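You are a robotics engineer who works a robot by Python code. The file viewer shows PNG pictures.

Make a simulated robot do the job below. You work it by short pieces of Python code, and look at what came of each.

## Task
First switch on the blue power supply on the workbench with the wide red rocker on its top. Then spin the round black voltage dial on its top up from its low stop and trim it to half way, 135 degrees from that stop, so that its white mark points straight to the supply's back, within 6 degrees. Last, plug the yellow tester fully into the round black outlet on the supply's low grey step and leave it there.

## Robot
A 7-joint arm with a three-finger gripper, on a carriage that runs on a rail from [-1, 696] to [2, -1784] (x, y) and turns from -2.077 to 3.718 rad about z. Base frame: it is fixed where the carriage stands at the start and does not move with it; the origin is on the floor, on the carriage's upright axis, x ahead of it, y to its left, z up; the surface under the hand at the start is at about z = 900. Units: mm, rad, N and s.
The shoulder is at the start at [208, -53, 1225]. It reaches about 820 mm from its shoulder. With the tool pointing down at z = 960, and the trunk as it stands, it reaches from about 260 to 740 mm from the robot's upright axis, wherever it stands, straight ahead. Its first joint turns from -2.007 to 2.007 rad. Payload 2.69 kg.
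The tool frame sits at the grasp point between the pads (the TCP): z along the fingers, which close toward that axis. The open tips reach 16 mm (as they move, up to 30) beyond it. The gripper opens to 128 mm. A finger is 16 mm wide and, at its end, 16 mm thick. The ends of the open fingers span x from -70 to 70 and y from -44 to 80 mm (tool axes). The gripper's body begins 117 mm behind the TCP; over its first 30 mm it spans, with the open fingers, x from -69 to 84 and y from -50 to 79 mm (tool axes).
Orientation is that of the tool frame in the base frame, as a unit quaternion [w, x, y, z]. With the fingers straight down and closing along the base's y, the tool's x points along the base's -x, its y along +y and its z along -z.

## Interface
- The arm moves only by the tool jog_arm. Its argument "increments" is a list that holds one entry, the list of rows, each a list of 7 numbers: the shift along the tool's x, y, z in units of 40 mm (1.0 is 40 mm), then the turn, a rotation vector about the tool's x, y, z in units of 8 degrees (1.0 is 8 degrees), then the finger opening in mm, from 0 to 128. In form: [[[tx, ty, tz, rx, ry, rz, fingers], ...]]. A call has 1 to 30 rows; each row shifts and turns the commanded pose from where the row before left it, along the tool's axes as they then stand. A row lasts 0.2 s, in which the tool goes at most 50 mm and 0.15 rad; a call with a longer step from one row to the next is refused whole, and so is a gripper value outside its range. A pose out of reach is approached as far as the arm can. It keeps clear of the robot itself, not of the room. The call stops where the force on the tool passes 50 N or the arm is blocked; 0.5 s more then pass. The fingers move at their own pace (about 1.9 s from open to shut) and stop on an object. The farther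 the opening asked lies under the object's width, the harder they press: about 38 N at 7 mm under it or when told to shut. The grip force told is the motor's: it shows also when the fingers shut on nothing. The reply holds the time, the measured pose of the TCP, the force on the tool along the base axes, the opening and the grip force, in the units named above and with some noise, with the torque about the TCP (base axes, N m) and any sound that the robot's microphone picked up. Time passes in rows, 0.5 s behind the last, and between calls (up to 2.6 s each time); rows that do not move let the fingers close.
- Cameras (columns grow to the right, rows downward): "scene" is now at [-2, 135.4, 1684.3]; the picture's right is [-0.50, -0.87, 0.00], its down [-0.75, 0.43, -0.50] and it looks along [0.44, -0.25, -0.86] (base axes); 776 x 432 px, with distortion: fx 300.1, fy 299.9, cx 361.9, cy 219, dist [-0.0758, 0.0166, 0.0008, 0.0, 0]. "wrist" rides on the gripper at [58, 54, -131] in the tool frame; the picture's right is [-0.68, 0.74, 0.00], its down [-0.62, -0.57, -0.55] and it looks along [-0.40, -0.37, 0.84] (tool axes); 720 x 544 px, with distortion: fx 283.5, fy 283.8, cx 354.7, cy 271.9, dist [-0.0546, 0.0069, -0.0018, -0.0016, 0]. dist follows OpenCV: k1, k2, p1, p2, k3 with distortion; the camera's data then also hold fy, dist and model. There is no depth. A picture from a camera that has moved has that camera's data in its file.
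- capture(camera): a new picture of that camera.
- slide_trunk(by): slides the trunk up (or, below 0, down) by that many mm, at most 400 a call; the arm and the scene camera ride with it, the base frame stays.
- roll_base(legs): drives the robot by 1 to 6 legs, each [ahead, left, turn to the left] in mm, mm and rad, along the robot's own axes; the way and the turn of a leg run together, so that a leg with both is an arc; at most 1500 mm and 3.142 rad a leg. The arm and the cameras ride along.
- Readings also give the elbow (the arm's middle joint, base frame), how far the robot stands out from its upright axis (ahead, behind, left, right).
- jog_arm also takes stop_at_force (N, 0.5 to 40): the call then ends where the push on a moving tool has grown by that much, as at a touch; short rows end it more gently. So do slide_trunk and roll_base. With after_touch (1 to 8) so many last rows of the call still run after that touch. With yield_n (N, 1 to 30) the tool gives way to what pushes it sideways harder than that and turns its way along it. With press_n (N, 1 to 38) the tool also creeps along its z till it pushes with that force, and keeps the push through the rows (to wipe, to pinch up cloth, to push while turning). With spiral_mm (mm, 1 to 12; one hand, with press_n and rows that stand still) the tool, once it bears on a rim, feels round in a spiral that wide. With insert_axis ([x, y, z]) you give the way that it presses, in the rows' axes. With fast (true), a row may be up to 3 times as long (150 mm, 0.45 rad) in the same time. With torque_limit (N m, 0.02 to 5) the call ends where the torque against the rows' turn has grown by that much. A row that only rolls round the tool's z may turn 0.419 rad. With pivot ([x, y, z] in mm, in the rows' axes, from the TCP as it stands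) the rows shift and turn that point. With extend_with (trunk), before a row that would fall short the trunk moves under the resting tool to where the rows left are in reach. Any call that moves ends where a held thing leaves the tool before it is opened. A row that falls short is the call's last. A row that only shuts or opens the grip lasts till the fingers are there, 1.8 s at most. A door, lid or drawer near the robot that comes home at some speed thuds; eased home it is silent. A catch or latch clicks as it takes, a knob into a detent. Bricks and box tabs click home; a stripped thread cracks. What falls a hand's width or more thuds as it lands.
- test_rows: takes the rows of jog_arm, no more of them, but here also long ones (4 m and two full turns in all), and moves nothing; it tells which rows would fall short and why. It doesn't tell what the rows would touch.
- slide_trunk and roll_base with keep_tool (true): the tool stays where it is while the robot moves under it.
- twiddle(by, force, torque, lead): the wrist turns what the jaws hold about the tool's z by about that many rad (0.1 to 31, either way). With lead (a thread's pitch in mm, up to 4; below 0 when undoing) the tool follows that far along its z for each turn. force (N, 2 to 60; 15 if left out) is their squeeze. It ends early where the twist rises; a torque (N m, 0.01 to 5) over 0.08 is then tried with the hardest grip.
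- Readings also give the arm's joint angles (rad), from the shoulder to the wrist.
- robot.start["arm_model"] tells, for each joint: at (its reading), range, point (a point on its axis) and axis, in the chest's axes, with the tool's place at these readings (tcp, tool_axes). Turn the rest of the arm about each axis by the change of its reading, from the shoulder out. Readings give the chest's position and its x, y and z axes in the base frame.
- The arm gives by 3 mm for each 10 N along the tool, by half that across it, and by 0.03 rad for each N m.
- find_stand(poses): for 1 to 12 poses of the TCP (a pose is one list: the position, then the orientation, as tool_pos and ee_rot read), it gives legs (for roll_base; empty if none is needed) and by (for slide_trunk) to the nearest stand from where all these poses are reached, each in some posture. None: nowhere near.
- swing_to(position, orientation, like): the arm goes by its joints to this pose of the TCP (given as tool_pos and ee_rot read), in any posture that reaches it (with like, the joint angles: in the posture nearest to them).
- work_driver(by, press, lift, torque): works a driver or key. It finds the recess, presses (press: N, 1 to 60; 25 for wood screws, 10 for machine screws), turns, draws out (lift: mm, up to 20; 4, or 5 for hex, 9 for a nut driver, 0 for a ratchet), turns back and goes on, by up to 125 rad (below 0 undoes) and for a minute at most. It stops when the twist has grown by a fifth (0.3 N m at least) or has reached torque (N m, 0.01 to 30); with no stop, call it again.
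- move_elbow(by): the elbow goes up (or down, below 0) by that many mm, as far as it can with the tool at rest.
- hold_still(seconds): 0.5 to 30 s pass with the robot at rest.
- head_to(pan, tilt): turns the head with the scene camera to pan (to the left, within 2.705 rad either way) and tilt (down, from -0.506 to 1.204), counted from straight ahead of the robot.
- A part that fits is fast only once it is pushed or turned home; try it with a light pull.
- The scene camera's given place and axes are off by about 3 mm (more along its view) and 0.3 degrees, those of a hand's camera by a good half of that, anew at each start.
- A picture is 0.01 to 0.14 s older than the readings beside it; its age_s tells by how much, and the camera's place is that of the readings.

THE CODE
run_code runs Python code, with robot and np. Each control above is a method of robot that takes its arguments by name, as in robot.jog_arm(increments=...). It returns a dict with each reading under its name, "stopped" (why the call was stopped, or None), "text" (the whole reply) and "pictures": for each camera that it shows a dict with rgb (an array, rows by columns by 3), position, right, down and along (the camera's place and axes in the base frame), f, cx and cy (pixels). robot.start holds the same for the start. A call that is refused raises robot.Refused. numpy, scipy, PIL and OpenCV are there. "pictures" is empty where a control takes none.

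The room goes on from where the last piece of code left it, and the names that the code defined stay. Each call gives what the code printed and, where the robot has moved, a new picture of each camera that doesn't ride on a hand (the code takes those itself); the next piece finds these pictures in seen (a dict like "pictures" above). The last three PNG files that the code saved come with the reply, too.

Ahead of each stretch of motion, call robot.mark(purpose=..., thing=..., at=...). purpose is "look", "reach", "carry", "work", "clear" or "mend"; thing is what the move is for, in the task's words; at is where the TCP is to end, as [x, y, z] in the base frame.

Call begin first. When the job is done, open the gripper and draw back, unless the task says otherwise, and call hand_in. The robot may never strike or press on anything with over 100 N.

Request:
begin()

```text
The code runs in /workdir/runs/start0.
time: 0.0
tool_pos: [460.9, -3.1, 1241.9]
ee_rot: [-0.001, 0.0, 1.0, 0.0]
contact_force: [-0.2, 0.6, -0.5]
ft_torque: [0.04, 0.01, -0.03]
grip_width: 128.0
finger_force: 0.0
joint angles: [0.342, -0.532, -0.045, 1.817, -0.49, 1.637, -0.298]
elbow: [232.2, -47.1, 1533.7]
trunk travel left (down, up): [-862.0, 128.0]
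robot x, y, heading: [1.0, -0.2, 0.002]
stands out: [541.0, 219.0, 906.0, 1994.0]
chest position: [0.6, -0.5, 1244.7]
chest axes: [[1.0, 0.0, 0.0], [0.0, 1.0, 0.0], [0.0, 0.0, 1.0]]
head pan, tilt: [-0.522, 1.044]
at 0 s; pictures: scene
```

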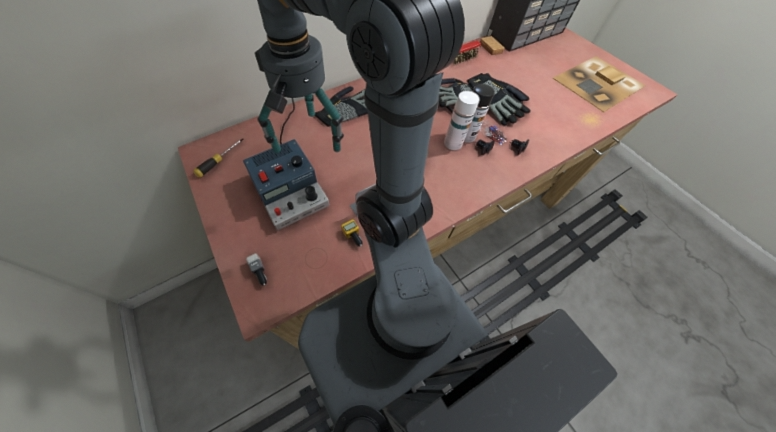

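```python
import cv2, json
from PIL import Image
print(robot.start.keys())
print(robot.start['arm_model'])
s=robot.capture(camera='scene'); w=robot.capture(camera='wrist')
print(s['text'])
S0=s['pictures']['scene']; W0=w['pictures']['wrist']
for P in (S0,W0): print({k:v for k,v in P.items() if k!='rgb'})
def crop(P,x0,y0,x1,y1,k,name):
    im=Image.fromarray(P['rgb'][y0:y1,x0:x1]).resize(((x1-x0)*k,(y1-y0)*k),Image.BICUBIC); im.save(name)
crop(S0,220,120,400,300,6,'a.png')
crop(W0,0,0,720,544,2,'b.png')
```

```text
dict_keys(['stopped', 'text', 'time', 'tool_pos', 'ee_rot', 'contact_force', 'ft_torque', 'grip_width', 'finger_force', 'joint angles', 'elbow', 'trunk travel left (down, up)', 'robot x, y, heading', 'stands out', 'chest position', 'chest axes', 'head pan, tilt', 'pictures', 'arm_model'])
{'at': [0.34139, -0.5332, -0.04485, 1.81706, -0.49079, 1.63747, -0.29915], 'range': [[-1.95477, 1.95477], [-2.35619, 2.35619], [-0.31416, 2.70526], [0.03491, 2.56563], [-2.86234, 2.86234], [-2.86234, 2.86234], [-3.00197, 3.00197]], 'point': [[60.0, 0.0, -100.0], [207.9, -52.6, -20.0], [207.9, -52.6, 0.0], [229.8, -48.3, 288.5], [308.4, -33.1, 308.0], [460.8, -3.5, 276.2], [460.8, -3.5, 206.2]], 'axis': [[0.0, 0.0, -1.0], [0.0, 0.0, -1.0], [-0.1905, 0.9817, 0.0], [-0.1905, 0.9817, 0.0], [0.9618, 0.1867, -0.2002], [0.2554, 0.8275, -0.5], [0.0, 0.0002, -1.0]], 'slides': [False, False, False, False, False, False, False], 'tcp': [460.9, -3.4, -3.8], 'tool_axes': [[-1.0, 0.0002, 0.0], [0.0002, 1.0, 0.0002], [0.0, 0.0002, -1.0]]}
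taken
{'position': array([  -2. ,  135.4, 1684.3]), 'right': array([-0.4987, -0.8668,  0.    ]), 'down': array([-0.7491,  0.431 , -0.5031]), 'along': array([ 0.4361, -0.2509, -0.8642]), 'f': 300.1, 'cx': 361.9, 'cy': 219.0, 'fy': 299.9, 'dist': array([-0.0758,  0.0166,  0.0008,  0.    ,  0.    ]), 'model': 'radial', 'age_s': 0.016}
{'position': array([ 403.1,   50.1, 1372.2]), 'right': array([6.768e-01, 7.362e-01, 1.000e-04]), 'down': array([ 0.6157, -0.5661,  0.5481]), 'along': array([ 0.4036, -0.3709, -0.8365]), 'f': 283.5, 'cx': 354.7, 'cy': 271.9, 'fy': 283.8, 'dist': array([-0.0546,  0.0069, -0.0018, -0.0016,  0.    ]), 'model': 'radial', 'age_s': 0.034}
at 0 s; pictures: a.png, b.png
```

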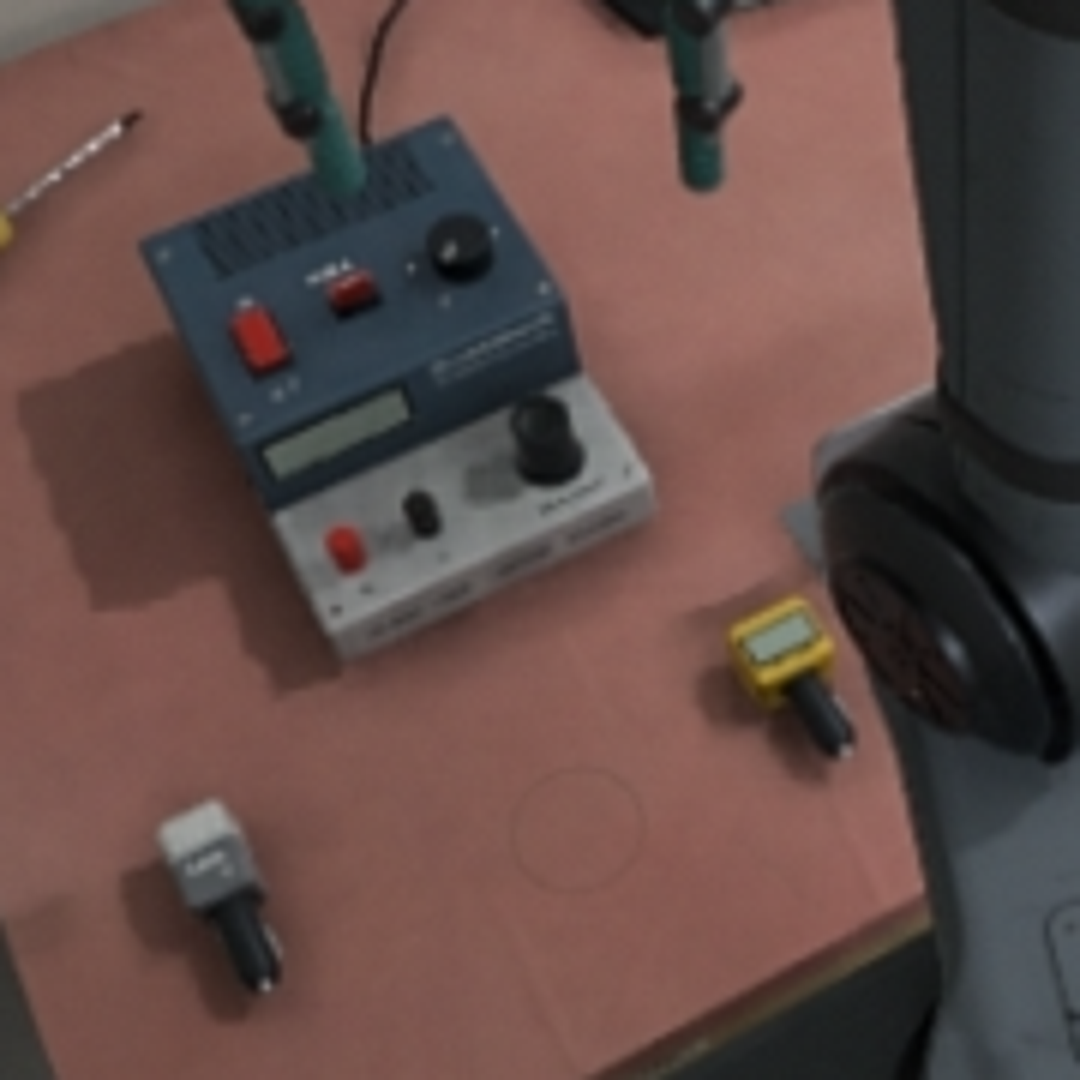

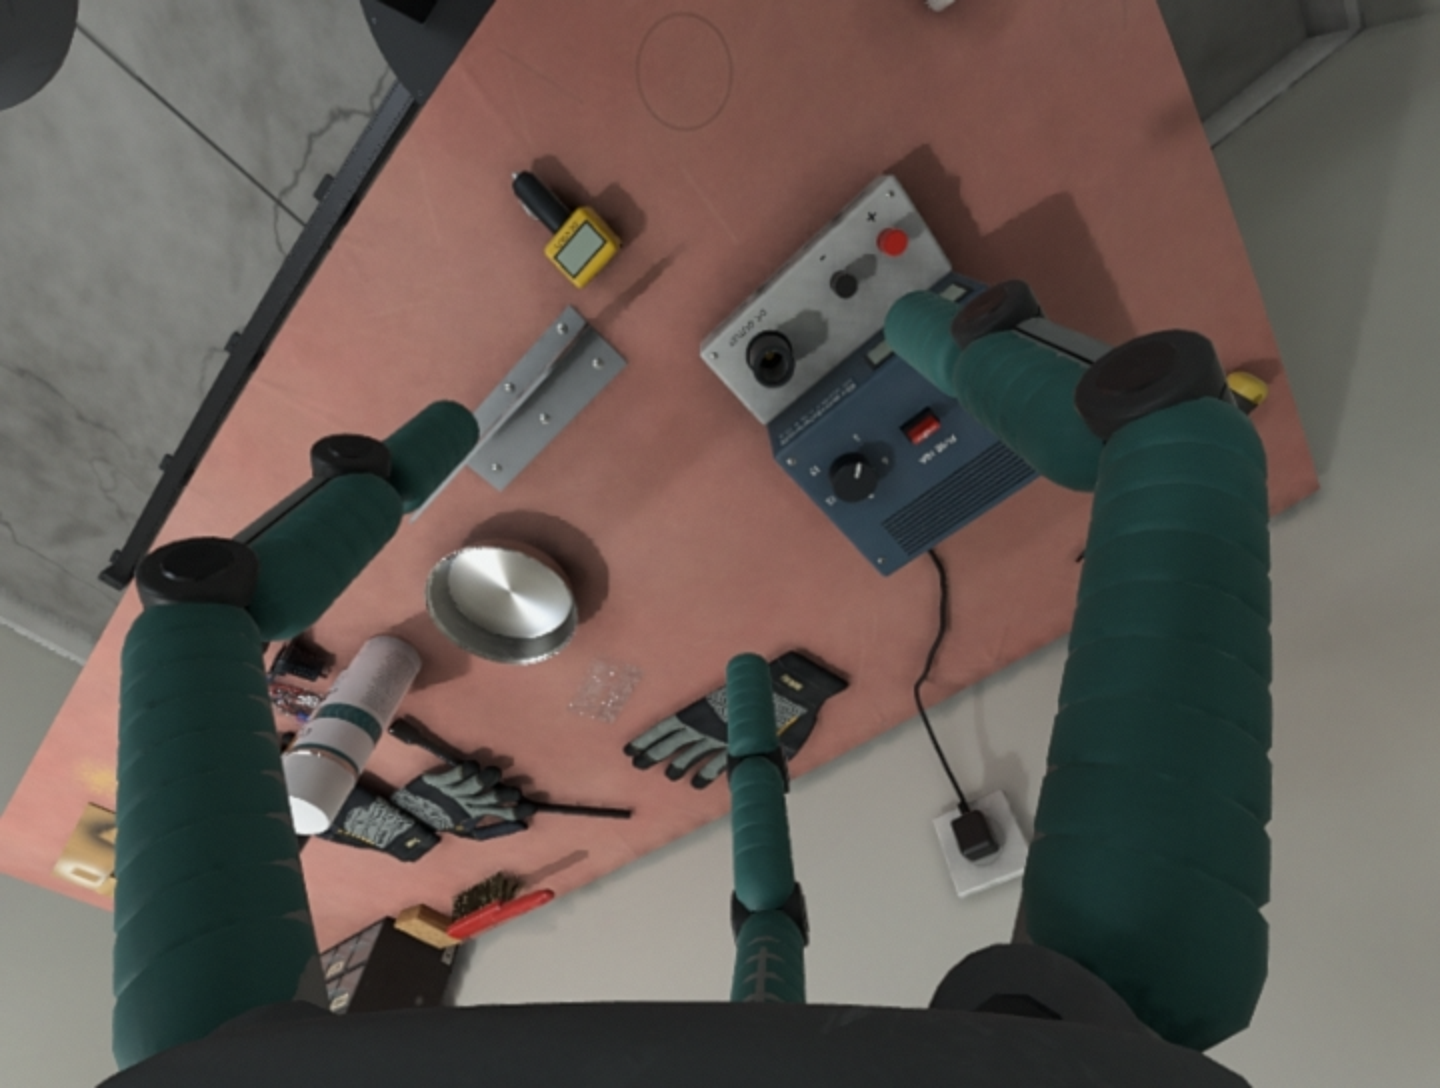

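```python
def avgcap(cam,n=8):
    ps=[robot.capture(camera=cam)['pictures'][cam] for _ in range(n)]
    P=dict(ps[-1]); P['rgb']=np.clip(np.mean([p['rgb'].astype(float) for p in ps],0)+.5,0,255).astype(np.uint8)
    for k in ('position','right','down','along'): P[k]=np.mean([p[k] for p in ps],0)
    return P
S0=avgcap('scene'); W0=avgcap('wrist')
from PIL import ImageDraw
def crop(P,x0,y0,x1,y1,k,name,grid=10,gamma=0.75,pts=None,lines=None):
    a=(255*(P['rgb'][y0:y1,x0:x1]/255.)**gamma).astype(np.uint8)
    im=Image.fromarray(a).resize(((x1-x0)*k,(y1-y0)*k),Image.BICUBIC); d=ImageDraw.Draw(im)
    T=lambda p:((p[0]-x0+.5)*k,(p[1]-y0+.5)*k)
    if grid:
        for x in range(-(-x0//grid)*grid,x1,grid):
            X=(x-x0+.5)*k; d.line([(X,0),(X,8)],fill='yellow'); d.text((X+2,8),str(x),fill='yellow')
        for y in range(-(-y0//grid)*grid,y1,grid):
            Y=(y-y0+.5)*k; d.line([(0,Y),(8,Y)],fill='yellow'); d.text((10,Y-4),str(y),fill='yellow')
    if pts is not None:
        for p in pts:
            X,Y=T(p); d.ellipse([X-2,Y-2,X+2,Y+2],fill='lime')
    if lines is not None:
        for L in lines: d.line([T(p) for p in L],fill='cyan')
    im.save(name)
def Kof(P): return np.array([[P['f'],0,P['cx']],[0,P['fy'],P['cy']],[0,0,1.]])
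def Rof(P):
    R=np.array([P['right'],P['down'],P['along']]).T
    U,_,Vt=np.linalg.svd(R); return U@Vt
def ray(P,uv):
    n=cv2.undistortPointsIter(np.array([[uv]],float),Kof(P),np.array(P['dist'],float),None,None,(3,100,1e-10))[0,0]
    d=Rof(P)@np.array([n[0],n[1],1]); return np.array(P['position'],float),d/np.linalg.norm(d)
def onz(P,uv,z):
    o,d=ray(P,uv); return o+d*(z-o[2])/d[2]
def proj(P,X):
    X=np.atleast_2d(np.array(X,float)); c=(X-P['position'])@Rof(P)
    return cv2.projectPoints(c,np.zeros(3),np.zeros(3),Kof(P),np.array(P['dist'],float))[0][:,0]
def tri(*obs):
    A=np.zeros((3,3));b=np.zeros(3);rs=[ray(P,uv) for P,uv in obs]
    for o,d in rs:
        M=np.eye(3)-np.outer(d,d);A+=M;b+=M@o
    X=np.linalg.solve(A,b)
    return X,[round(float(np.linalg.norm(np.cross(X-o,d))),2) for o,d in rs]
np.set_printoptions(precision=3,suppress=True,linewidth=150)
crop(W0,340,75,540,300,5,'a.png')
crop(W0,235,65,335,165,10,'b.png')
crop(S0,235,130,340,235,10,'c.png')
```

```text
at 0 s; pictures: a.png, b.png, c.png
```

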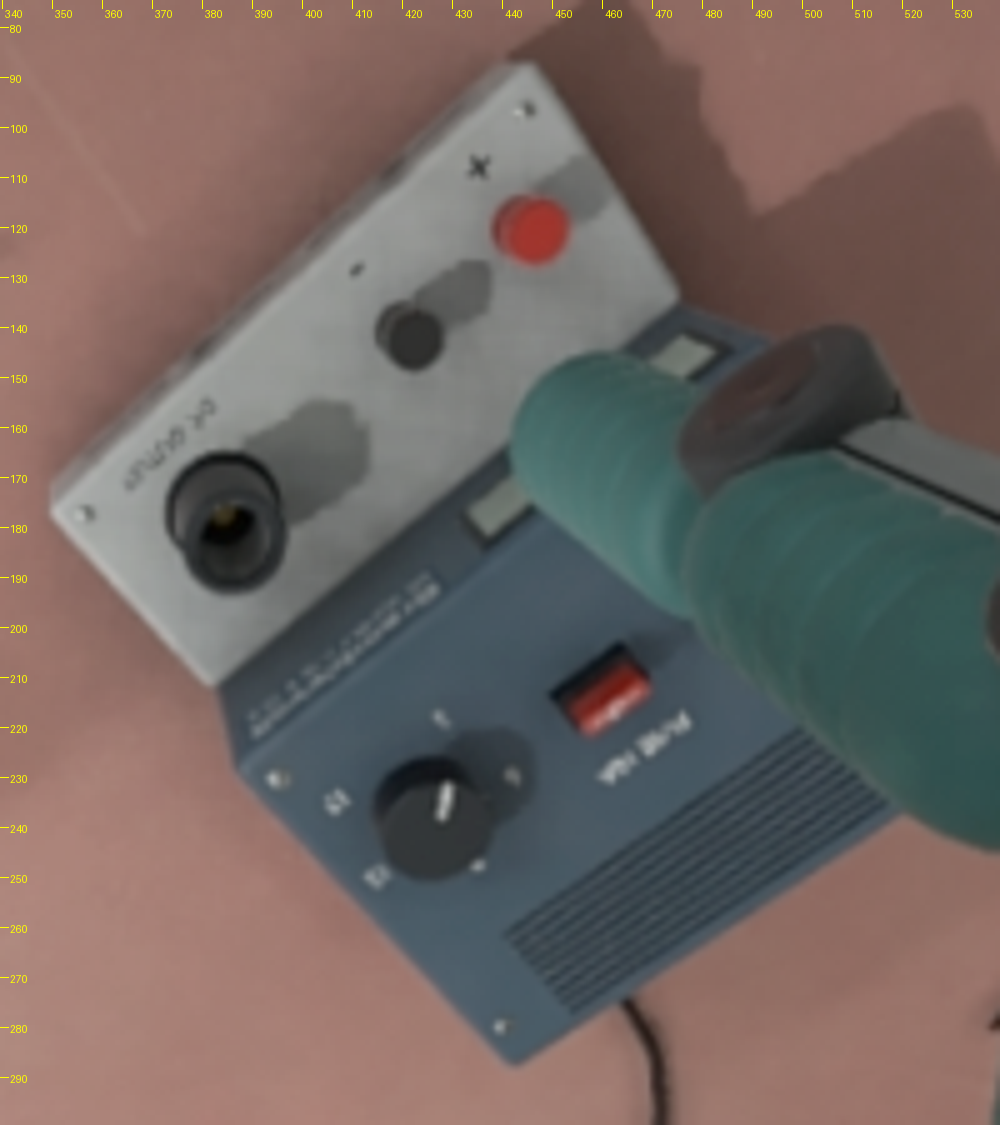

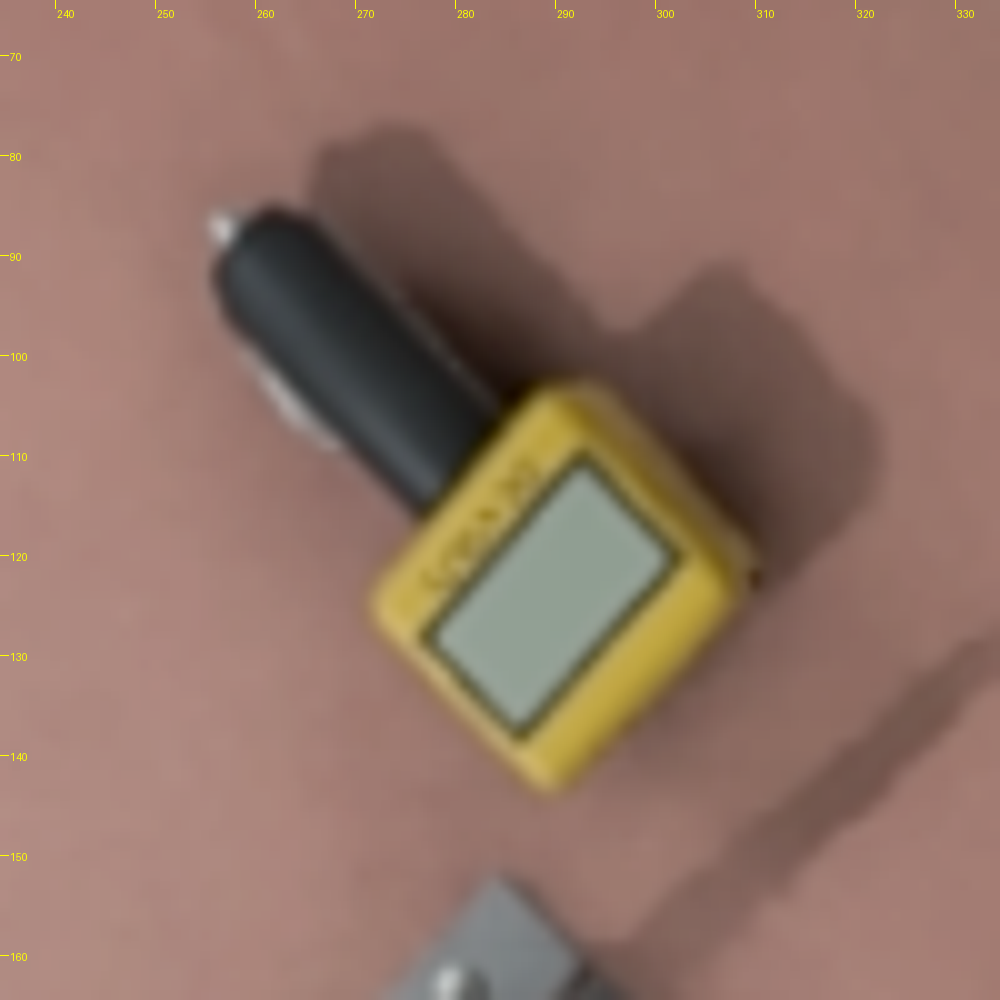

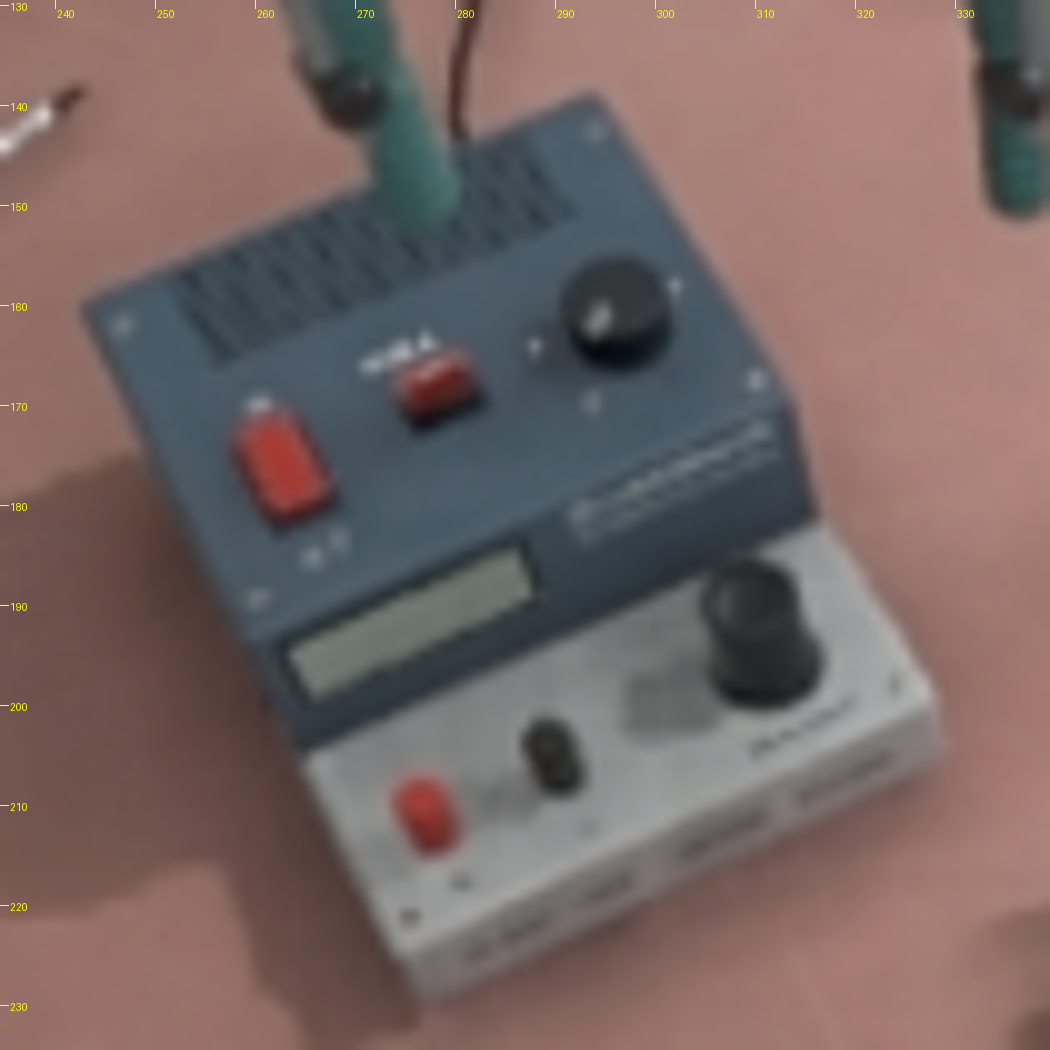

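```python
def px(x0,y0,k): return lambda X,Y:(x0+X/k-.5,y0+Y/k-.5)
a=px(340,75,5); c=px(235,130,10); b=px(235,65,10)
M={'screw top BR':(a(504,1027),c(595,130)),'screw top FR':(a(278,779),c(757,381)),
'corner top BR':(a(514,1068),c(596,90)),'corner top FR':(a(236,770),c(790,393)),
'step screw R':(a(85,514),c(893,686)),'step screw L':(a(525,109),c(408,916)),
'step FR':(a(50,512),c(938,695)),'step FL':(a(532,61),c(403,958)),'step BL':(a(681,297),c(303,757)),'step BR':(a(213,688),c(822,520)),
'plus':(a(479,167),c(461,881)),'minus':(a(356,269),c(590,827)),
'dial':(a(435,830),c(616,302)),'mark':(a(445,802),c(599,319)),'outlet':(a(235,543),c(750,601)),'red':(a(537,231),c(421,800)),'black':(a(415,341),c(549,741)),
'fuse':(a(608,714),c(434,366))}
for k,(u,v) in M.items(): print(k,*tri((W0,u),(S0,v)))
crop(S0,325,205,375,255,20,'c.png',grid=5)
crop(S0,245,155,290,200,20,'a.png',grid=5)
```

```text
screw top BR [ 679.077  -18.345 1010.864] [3.39, 3.39]
screw top FR [ 567.107  -20.245 1005.255] [2.67, 2.67]
corner top BR [ 693.348  -24.704 1012.458] [3.1, 3.1]
corner top FR [ 555.292  -26.167 1008.878] [2.98, 2.98]
step screw R [486.793 -19.401 950.086] [3.52, 3.52]
step screw L [489.6   135.899 940.867] [3.08, 3.08]
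step FR [480.162 -28.951 945.601] [2.0, 2.0]
step FL [482.315 143.574 934.228] [1.75, 1.75]
step BL [558.971 143.59  937.454] [2.7, 2.7]
step BR [553.955 -27.141 948.838] [2.74, 2.74]
plus [492.282 118.423 942.132] [2.74, 2.74]
minus [489.682  78.626 943.768] [2.76, 2.76]
dial [ 603.512    5.648 1018.621] [3.11, 3.11]
mark [ 596.14    13.21  1022.708] [3.22, 3.22]
outlet [515.381   9.979 978.039] [2.79, 2.79]
red [511.277 118.621 959.884] [2.76, 2.76]
black [511.348  78.693 960.621] [2.69, 2.69]
fuse [ 609.897   60.446 1014.732] [3.68, 3.68]
at 0 s; pictures: c.png, a.png
```

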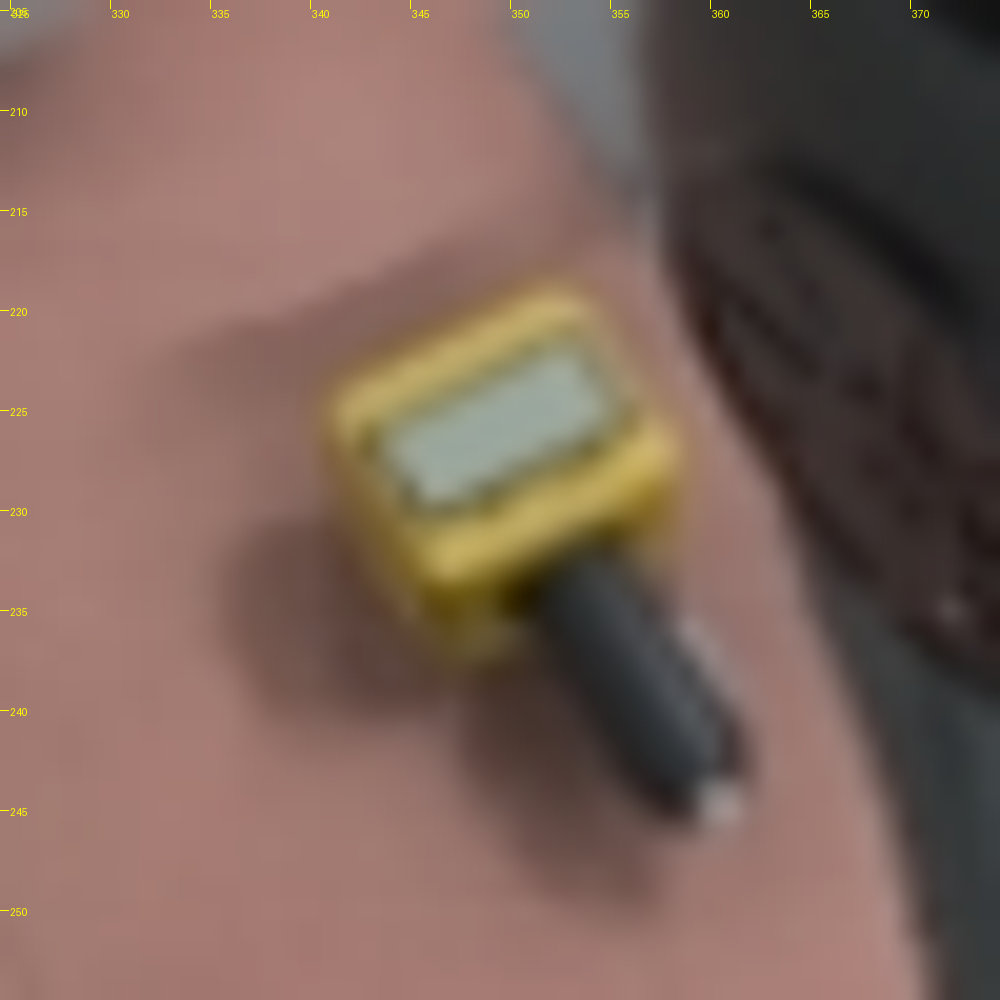

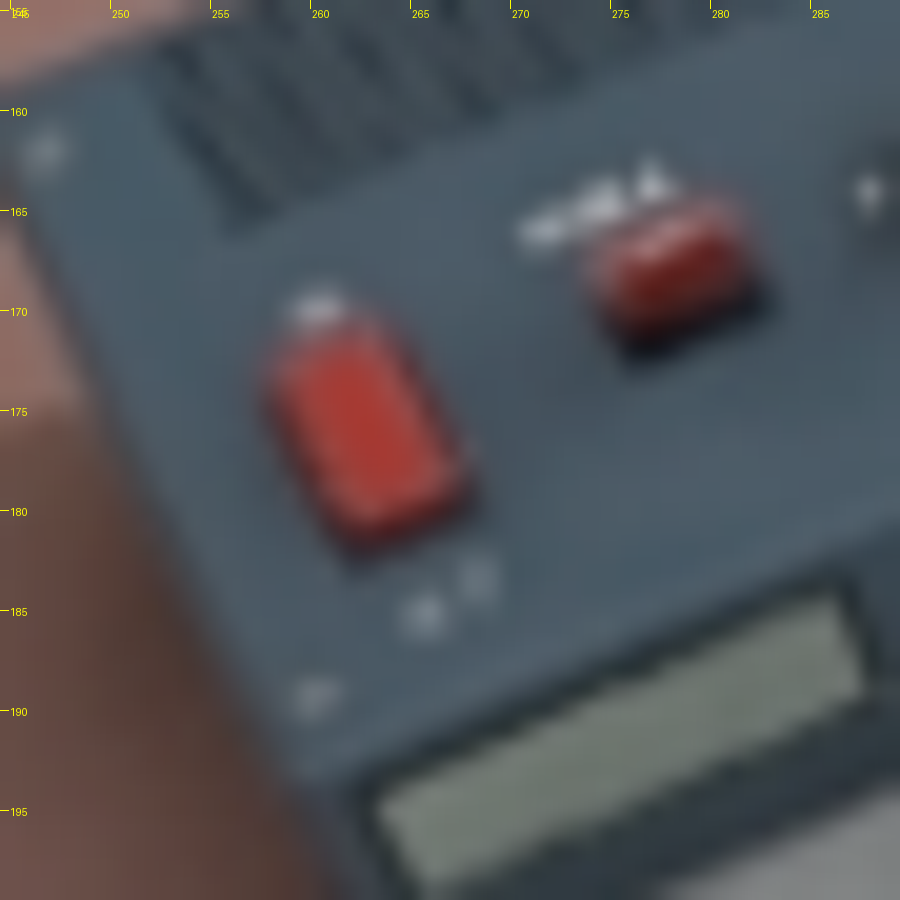

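```python
from scipy.spatial.transform import Rotation as Rot, Slerp
e=px(245,155,20); c2=px(325,205,20)
for n,uv in dict(BL=e(262,365),BR=e(380,312),FR=e(468,478),FL=e(348,530),ON=e(318,308),scrBL=e(45,150),scrFL=e(316,697),scrFR=c(757,381),scrBR=c(595,130)).items(): print(n,onz(S0,uv,1003),onz(S0,uv,1012))
MT={'tip':(b(222,227),c2(718,803)),'d1':(b(584,455),c2(418,517)),'d2':(b(680,556),c2(365,437)),'d3':(b(520,738),c2(578,338)),'d4':(b(425,636),c2(632,420))}
for k,(u,v) in MT.items(): print(k,*tri((W0,u),(S0,v)))
for uv in [(284,152),(313,180),(250,245),(234,232),(206,260),(292,165)]: print(uv,onz(W0,uv,903))
def q2R(q): return Rot.from_quat([q[1],q[2],q[3],q[0]]).as_matrix()
def R2q(R):
    q=Rot.from_matrix(R).as_quat(); return [float(q[3]),float(q[0]),float(q[1]),float(q[2])]
def Rz(d): return Rot.from_euler('z',d,degrees=True).as_matrix()
def Ry(d): return Rot.from_euler('y',d,degrees=True).as_matrix()
def Rx(d): return Rot.from_euler('x',d,degrees=True).as_matrix()
RD=np.diag([-1.,1,-1])
Rg=Rz(-90)@RD
for psi in (-60,-45,-30,-15,0,15,30,45,60):
    Ri=Rz(psi)@Ry(-90)@Rg
    r=robot.find_stand(poses=[[515,10,1005]+R2q(Ri),[515,10,1070]+R2q(Ri),[400,-85,930]+R2q(Rg)])
    print(psi,Ri[:,2],r['text'])
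print(s.keys())
```

```text
BL [ 629.496  123.669 1003.   ] [ 621.154  123.824 1012.   ]
BR [ 630.066  105.075 1003.   ] [ 621.716  105.476 1012.   ]
FR [ 594.219  104.692 1003.   ] [ 586.343  105.098 1012.   ]
FL [ 594.15   123.122 1003.   ] [ 586.275  123.284 1012.   ]
ON [ 635.501  112.803 1003.   ] [ 627.08   113.101 1012.   ]
scrBL [ 685.974  138.309 1003.   ] [ 676.886  138.271 1012.   ]
scrFL [ 568.344  137.333 1003.   ] [ 560.81   137.307 1012.   ]
scrFR [ 568.799  -18.022 1003.   ] [ 561.259  -15.996 1012.   ]
scrBR [ 686.937  -16.655 1003.   ] [ 677.836  -14.647 1012.   ]
tip [311.582 -42.257 924.883] [2.09, 2.09]
d1 [364.683 -24.45  940.179] [2.34, 2.34]
d2 [381.581 -24.806 936.54 ] [2.34, 2.34]
d3 [381.543 -59.212 935.192] [2.23, 2.23]
d4 [364.094 -58.126 938.822] [1.96, 1.96]
(284, 152) [390.206 -87.848 903.   ]
(313, 180) [450.888 -86.505 903.   ]
(250, 245) [ 452.531 -261.684  903.   ]
(234, 232) [ 416.403 -261.397  903.   ]
(206, 260) [ 413.114 -352.807  903.   ]
(292, 165) [411.734 -93.662 903.   ]
-60 [ 0.5   -0.866 -0.   ] legs: []
by: 0.0
-45 [ 0.707 -0.707 -0.   ] legs: []
by: 0.0
-30 [ 0.866 -0.5   -0.   ] legs: []
by: 0.0
-15 [ 0.966 -0.259 -0.   ] legs: []
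by: 0.0
0 [ 1.  0. -0.] legs: []
by: 0.0
15 [ 0.966  0.259 -0.   ] legs: []
by: 100.0
30 [ 0.866  0.5   -0.   ] legs: []
by: 0.0
45 [ 0.707  0.707 -0.   ] legs: []
by: 0.0
60 [ 0.5    0.866 -0.   ] legs: []
by: 0.0
dict_keys(['stopped', 'text', 'taken', 'pictures'])
at 0 s; pictures: scene
```

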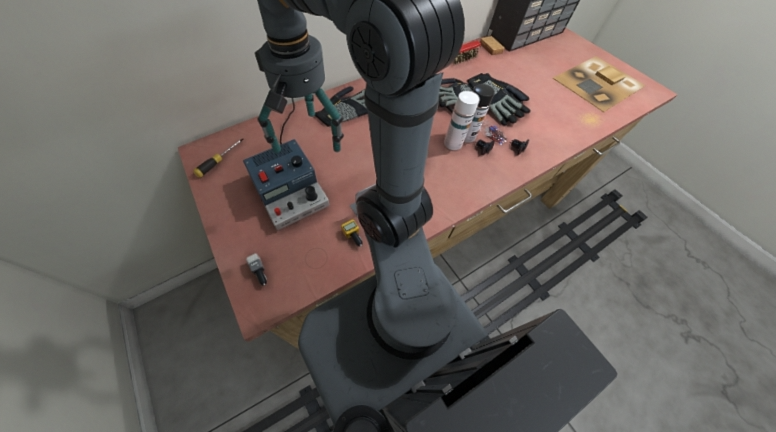

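```python
from scipy.interpolate import CubicSpline, PchipInterpolator
CMD={'p':np.array([460.9,-3.3,1241.5]),'R':RD.copy(),'g':128.}
LAST=robot.start
def rows_from(poses,p=None,R=None):
    p=CMD['p'].copy() if p is None else p; R=CMD['R'].copy() if R is None else R; rows=[]
    for (pn,Rn,g) in poses:
        rows.append([float(v) for v in list(R.T@(pn-p)/40)+list(np.degrees(Rot.from_matrix(R.T@Rn).as_rotvec())/8)+[g]]); p,R=pn,Rn
    return rows
def ease(t): return (1-np.cos(np.pi*t))/2
def line(p,R,g,n,p0=None,R0=None,ez=True):
    p0=CMD['p'] if p0 is None else p0; R0=CMD['R'] if R0 is None else R0; p=np.array(p,float)
    rv=Rot.from_matrix(R0.T@R).as_rotvec(); out=[]
    for i in range(1,n+1):
        s=ease(i/n) if ez else i/n
        out.append((p0+(p-p0)*s,R0@Rot.from_rotvec(rv*s).as_matrix(),g))
    return out
def run(poses,**kw):
    global LAST
    r=robot.jog_arm(increments=[rows_from(poses)],**kw); LAST=r
    if r['stopped'] or 'press_n' in kw or 'yield_n' in kw: CMD.update(p=np.array(r['tool_pos'],float),R=q2R(r['ee_rot']),g=poses[-1][2])
    else: CMD.update(p=poses[-1][0].copy(),R=poses[-1][1].copy(),g=poses[-1][2])
    print(r['text']); print('err',np.array(r['tool_pos'])-poses[-1][0],np.degrees(Rot.from_matrix(q2R(r['ee_rot'])@poses[-1][1].T).as_rotvec()))
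    return r
def test(poses): print(robot.test_rows(increments=[rows_from(poses)])['text'])
P1=line([622,118,1105],RD,0,11)
test(P1)
robot.mark(purpose='reach',thing='wide red rocker',at=[622,118,1105])
r=run(P1)
W1=avgcap('wrist'); S1=avgcap('scene')
crop(W1,0,0,720,544,2,'b.png',grid=50)
```

```text
every row is in reach
time: 2.6
tool_pos: [620.8, 118.7, 1105.3]
ee_rot: [0.0, 0.0, 1.0, 0.0]
contact_force: [0.0, -0.1, -0.1]
ft_torque: [-0.01, 0.01, 0.01]
grip_width: 2.5
finger_force: 37.8
joint angles: [0.087, -0.401, 0.642, 1.374, -0.372, 1.326, -0.058]
elbow: [407.5, 47.0, 1453.1]
joints allow a turn about the tool's z of: [3.142, -2.967]
trunk travel left (down, up): [-862.0, 128.0]
robot x, y, heading: [1.0, -0.2, 0.002]
stands out: [691.0, 218.0, 906.0, 1994.0]
chest position: [0.6, -0.4, 1244.7]
chest axes: [[1.0, 0.0, 0.0], [0.0, 1.0, -0.0001], [0.0, 0.0001, 1.0]]
head pan, tilt: [-0.522, 1.044]
err [-1.2  0.7  0.3] [0. 0. 0.]
at 3 s; pictures: scene, b.png
```

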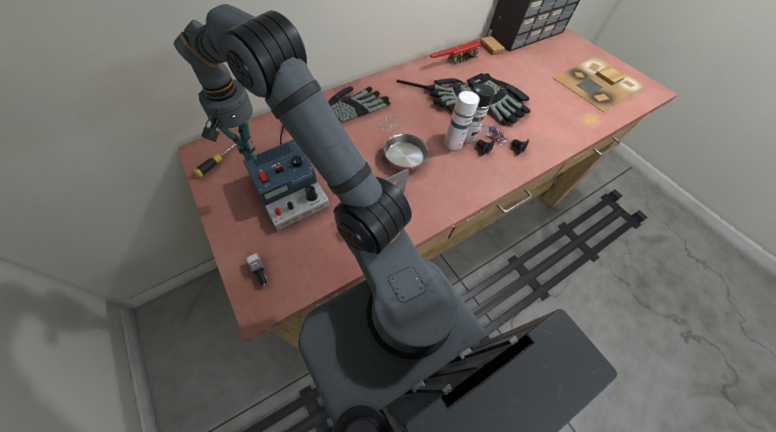

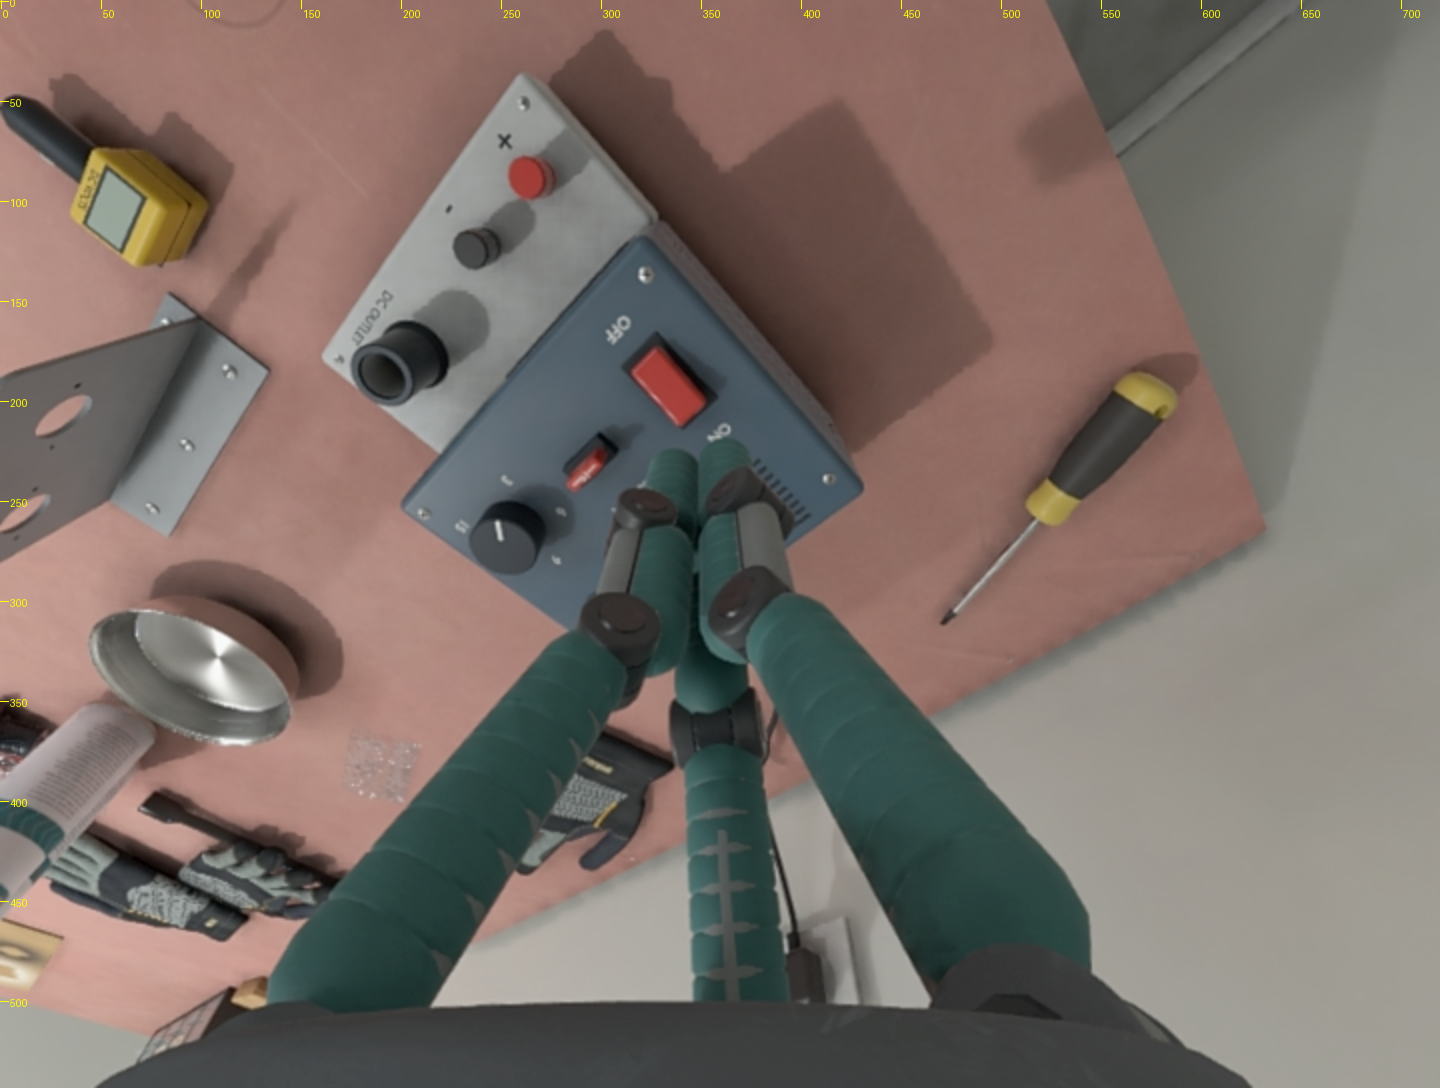

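```python
T0=(np.array(robot.start['tool_pos']),q2R(robot.start['ee_rot']))
crop(W1,270,105,440,275,6,'a.png')
crop(W1,150,25,350,300,4,'b.png')
crop(W1,0,30,145,195,7,'c.png')
```

```text
at 3 s; pictures: a.png, b.png, c.png
```

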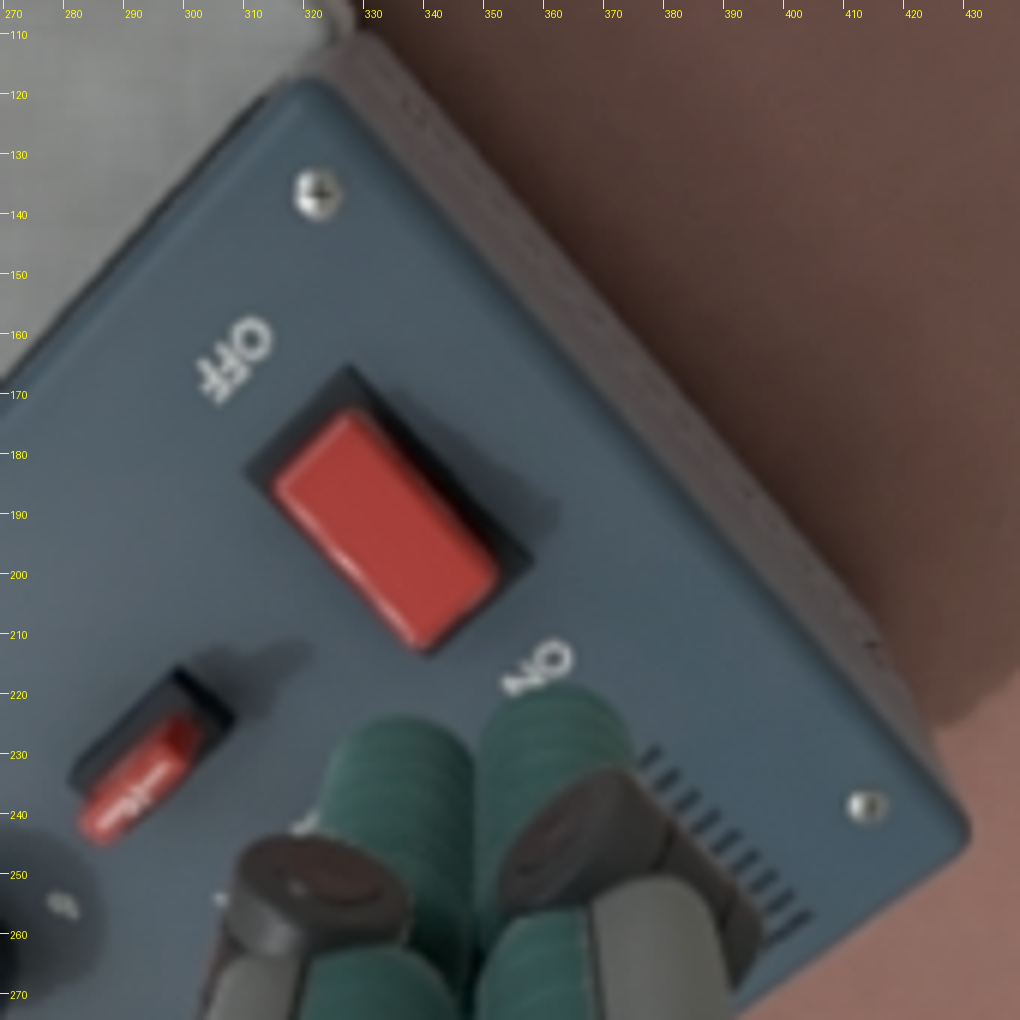

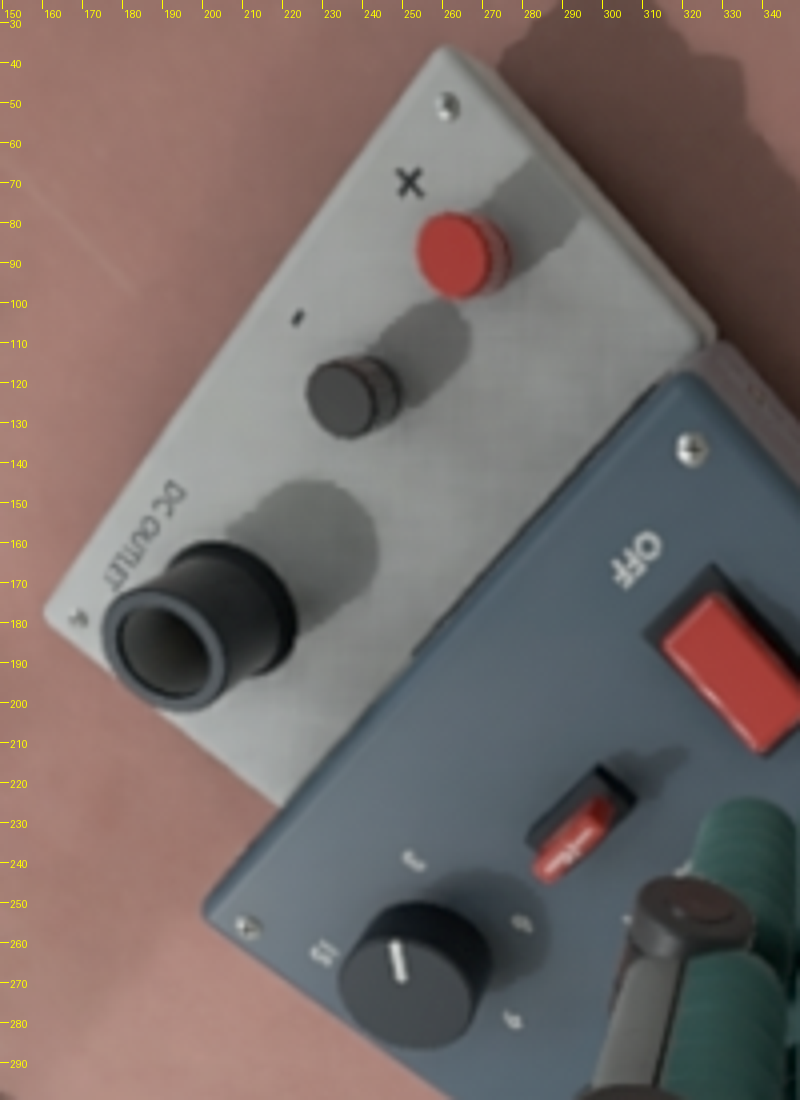

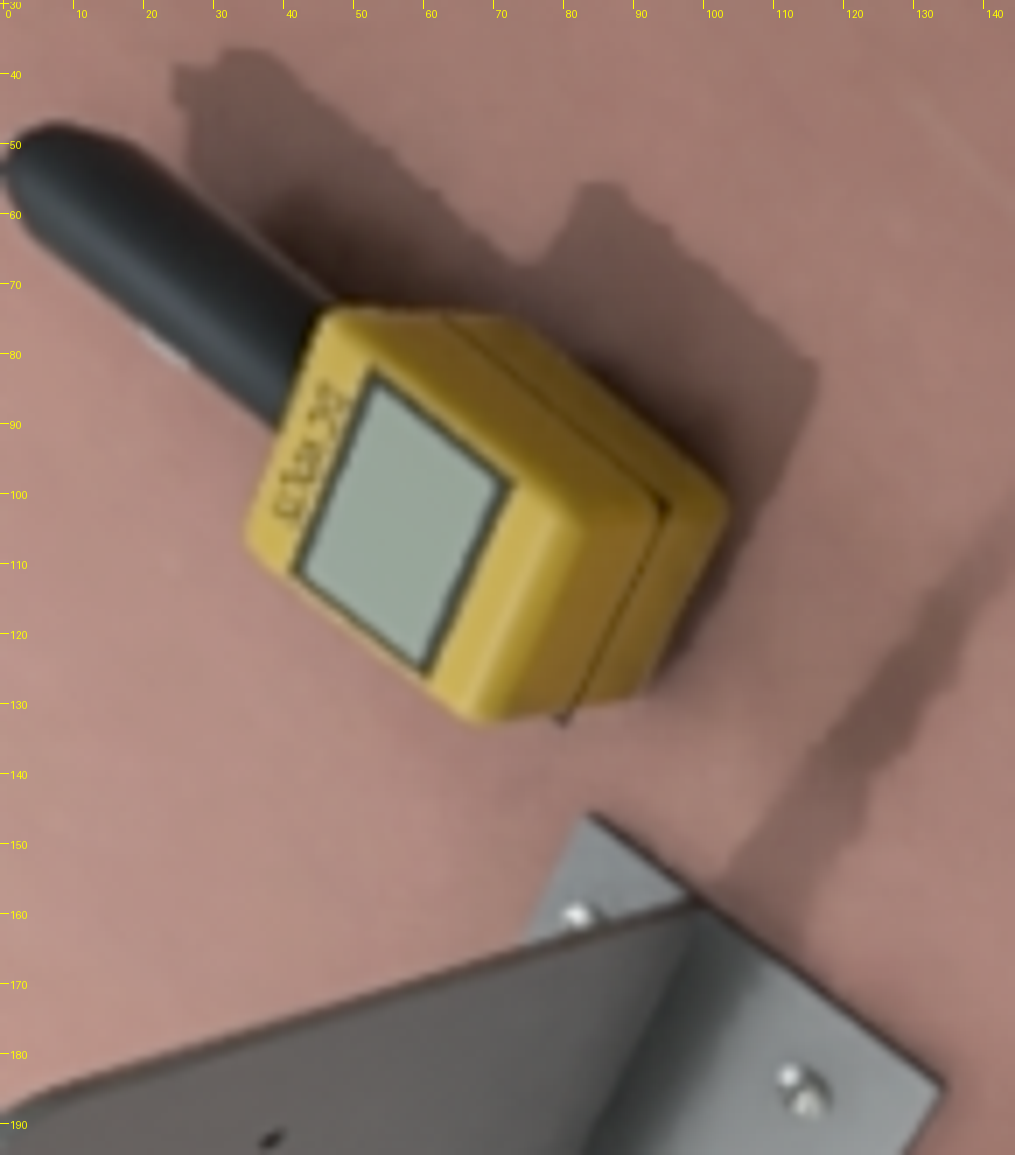

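```python
from scipy.optimize import least_squares
a1=px(270,105,6); b1=px(150,25,4); c1=px(0,30,7)
VIEWS={'W0':W0,'W1':W1,'S0':S0}
OBS={}
for k in ['screw top BR','screw top FR','step screw R','step screw L','plus','minus','dial','mark','outlet','red','black']: OBS[k]={'W0':M[k][0],'S0':M[k][1]}
for k in MT: OBS[k]={'W0':MT[k][0],'S0':MT[k][1]}
for k,uv in {'screw top FR':b1(248,928),'step screw R':b1(77,619),'step screw L':b1(447,106),'plus':b1(409,182),'minus':b1(297,318),'dial':b1(406,984),'mark':b1(398,961),'outlet':b1(164,649),'red':b1(453,255),'black':b1(341,398),
 'd1':c1(375,372),'d2':c1(511,485),'d3':c1(425,673),'d4':c1(296,571)}.items(): OBS[k]['W1']=uv
OBS['screw top FL']={'W1':a1(319,193),'S0':e(316,697)}
OBS['screw top BL']={'W1':a1(868,806),'S0':e(45,150)}
OBS['rBL']={'W1':a1(502,576),'S0':e(262,365)};OBS['rBR']={'W1':a1(420,655),'S0':e(380,312)}
OBS['rFR']={'W1':a1(271,485),'S0':e(468,478)};OBS['rFL']={'W1':a1(352,407),'S0':e(348,530)}
OBS['br1']={'W0':b(497,868),'W1':c1(587,815)}
def corr(name,x):
    P=dict(VIEWS[name]); o=0 if name[0]=='W' else 6
    R=Rof(P); P['position']=P['position']+R@x[o:o+3]; R=R@Rot.from_rotvec(np.radians(x[o+3:o+6])).as_matrix()
    i=12+6*list(VIEWS).index(name)
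    if len(x)>=i+6:
        P['position']=P['position']+x[i:i+3]; R=R@Rot.from_rotvec(np.radians(x[i+3:i+6])).as_matrix()
    P['right'],P['down'],P['along']=R.T; return P
LEVEL=[['screw top BR','screw top FR','screw top FL','screw top BL'],['step screw R','step screw L'],['plus','minus'],['red','black'],['dial','mark'],['d1','d2','d3','d4']]
def BA():
    keys=list(OBS); nc=12+6*len(VIEWS)
    X0=np.array([tri(*[(VIEWS[v],uv) for v,uv in OBS[k].items()])[0] for k in keys])
    sig=np.array([1.5,1.5,2,.18,.18,.18,3,3,5,.3,.3,.3]+[.3,.3,.3,.04,.04,.04]*len(VIEWS))
    def f(x):
        X=x[nc:].reshape(-1,3); res=[x[:nc]/sig]
        for v in VIEWS:
            idx=[i for i,k in enumerate(keys) if v in OBS[k]]
            if idx: res.append(((proj(corr(v,x[:nc]),X[idx])-np.array([OBS[keys[i]][v] for i in idx]))/.3).ravel())
        for L in LEVEL:
            z=X[[keys.index(k) for k in L],2]; res.append((z-z.mean())/.3)
        return np.concatenate(res)
    sol=least_squares(f,np.r_[np.zeros(nc),X0.ravel()],loss='soft_l1')
    sd=np.sqrt(np.diag(np.linalg.inv(sol.jac.T@sol.jac)))
    print('cam',sol.x[:12],'rms',np.sqrt(np.mean(sol.fun**2)))
    X=dict(zip(keys,sol.x[nc:].reshape(-1,3)))
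    for k,sd_ in zip(keys,sd[nc:].reshape(-1,3)): print(k,X[k].round(1),sd_.round(1))
    return sol.x[:nc],X
XC,PT=BA()
C1=corr('W1',XC)
zt=PT['screw top FL'][2]
for uv in [a1(348,363),a1(535,561),a1(430,658),a1(241,470)]: print(onz(C1,uv,zt))
```

```text
cam [ 0.299  0.139  0.332  0.053  0.091 -0.027  1.003  0.816 -2.561 -0.002  0.275  0.136] rms 0.641259272875475
screw top BR [689.1 -23.2 998.1] [2.2 1.9 2.2]
screw top FR [570.6 -23.7 998.2] [1.8 1.9 2.1]
step screw R [489.5 -24.  939.3] [1.9 1.9 2.2]
step screw L [489.3 134.  939.2] [1.8 1.8 2.2]
plus [492.2 117.1 939.1] [1.8 1.8 2.2]
minus [490.4  77.  939.1] [1.8 1.8 2.2]
dial [ 604.     4.2 1016.1] [1.9 1.9 2.2]
mark [ 598.8    9.7 1016.6] [1.8 1.9 2.2]
outlet [516.2   7.7 974.2] [1.8 1.8 2.1]
red [511.1 117.  958.3] [1.8 1.8 2.1]
black [511.1  77.1 958.4] [1.8 1.8 2.1]
tip [310.7 -45.2 918.2] [2.  2.  2.9]
d1 [364.1 -27.6 931.1] [1.9 1.9 2.2]
d2 [382.1 -27.8 930.8] [1.9 1.9 2.2]
d3 [381.9 -62.  930.8] [1.9 1.9 2.2]
d4 [363.9 -61.6 931. ] [2.  1.9 2.2]
screw top FL [570.4 133.1 998.1] [1.7 1.7 2.2]
screw top BL [689.2 133.  998.1] [1.9 1.7 2.2]
rBL [ 620.5  118.8 1010.4] [1.8 1.8 2.8]
rBR [ 621.7  101.8 1008.1] [1.9 1.9 3.2]
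rFR [ 591.8  101.8 1001. ] [1.8 1.9 3.6]
rFL [ 591.6  118.2 1003.3] [1.8 1.8 2.7]
br1 [390.9 -87.4 900.6] [2.1 2.  2.4]
[587.829 120.736 998.113]
[625.191 120.867 998.113]
[625.583  99.587 998.113]
[587.835  99.513 998.113]
at 3 s; pictures: none, as the robot has not moved
```

```python
def toolcam(P,r):
    Rt=q2R(r['ee_rot']); Q=dict(P); Q['position']=Rt.T@(P['position']-np.array(r['tool_pos']))
    for k in ('right','down','along'): Q[k]=Rt.T@P[k]
    return Q
TC=toolcam(C1,r); print(TC['position'])
def sph(P,cn,rad):
    d=np.array(cn,float)-P['position']; d/=np.linalg.norm(d); u=np.cross(d,[1,0,0]);u/=np.linalg.norm(u);v=np.cross(d,u)
    t=np.linspace(0,2*np.pi,40)[:,None]; return proj(P,np.array(cn)+rad*(np.cos(t)*u+np.sin(t)*v))
FD=[np.array([0,1,0.]),np.array([.866,-.5,0]),np.array([-.866,-.5,0])]
crop(W1,310,200,400,290,10,'a.png',lines=[sph(TC,f*9.25+[0,0,z],8) for f in FD[:2] for z in (14,22)])
crop(W0,170,120,520,400,3,'b.png',lines=[sph(TC,f*72+[0,0,8],8) for f in FD])
```

```text
[  57.479   53.61  -130.54 ]
at 3 s; pictures: a.png, b.png
```

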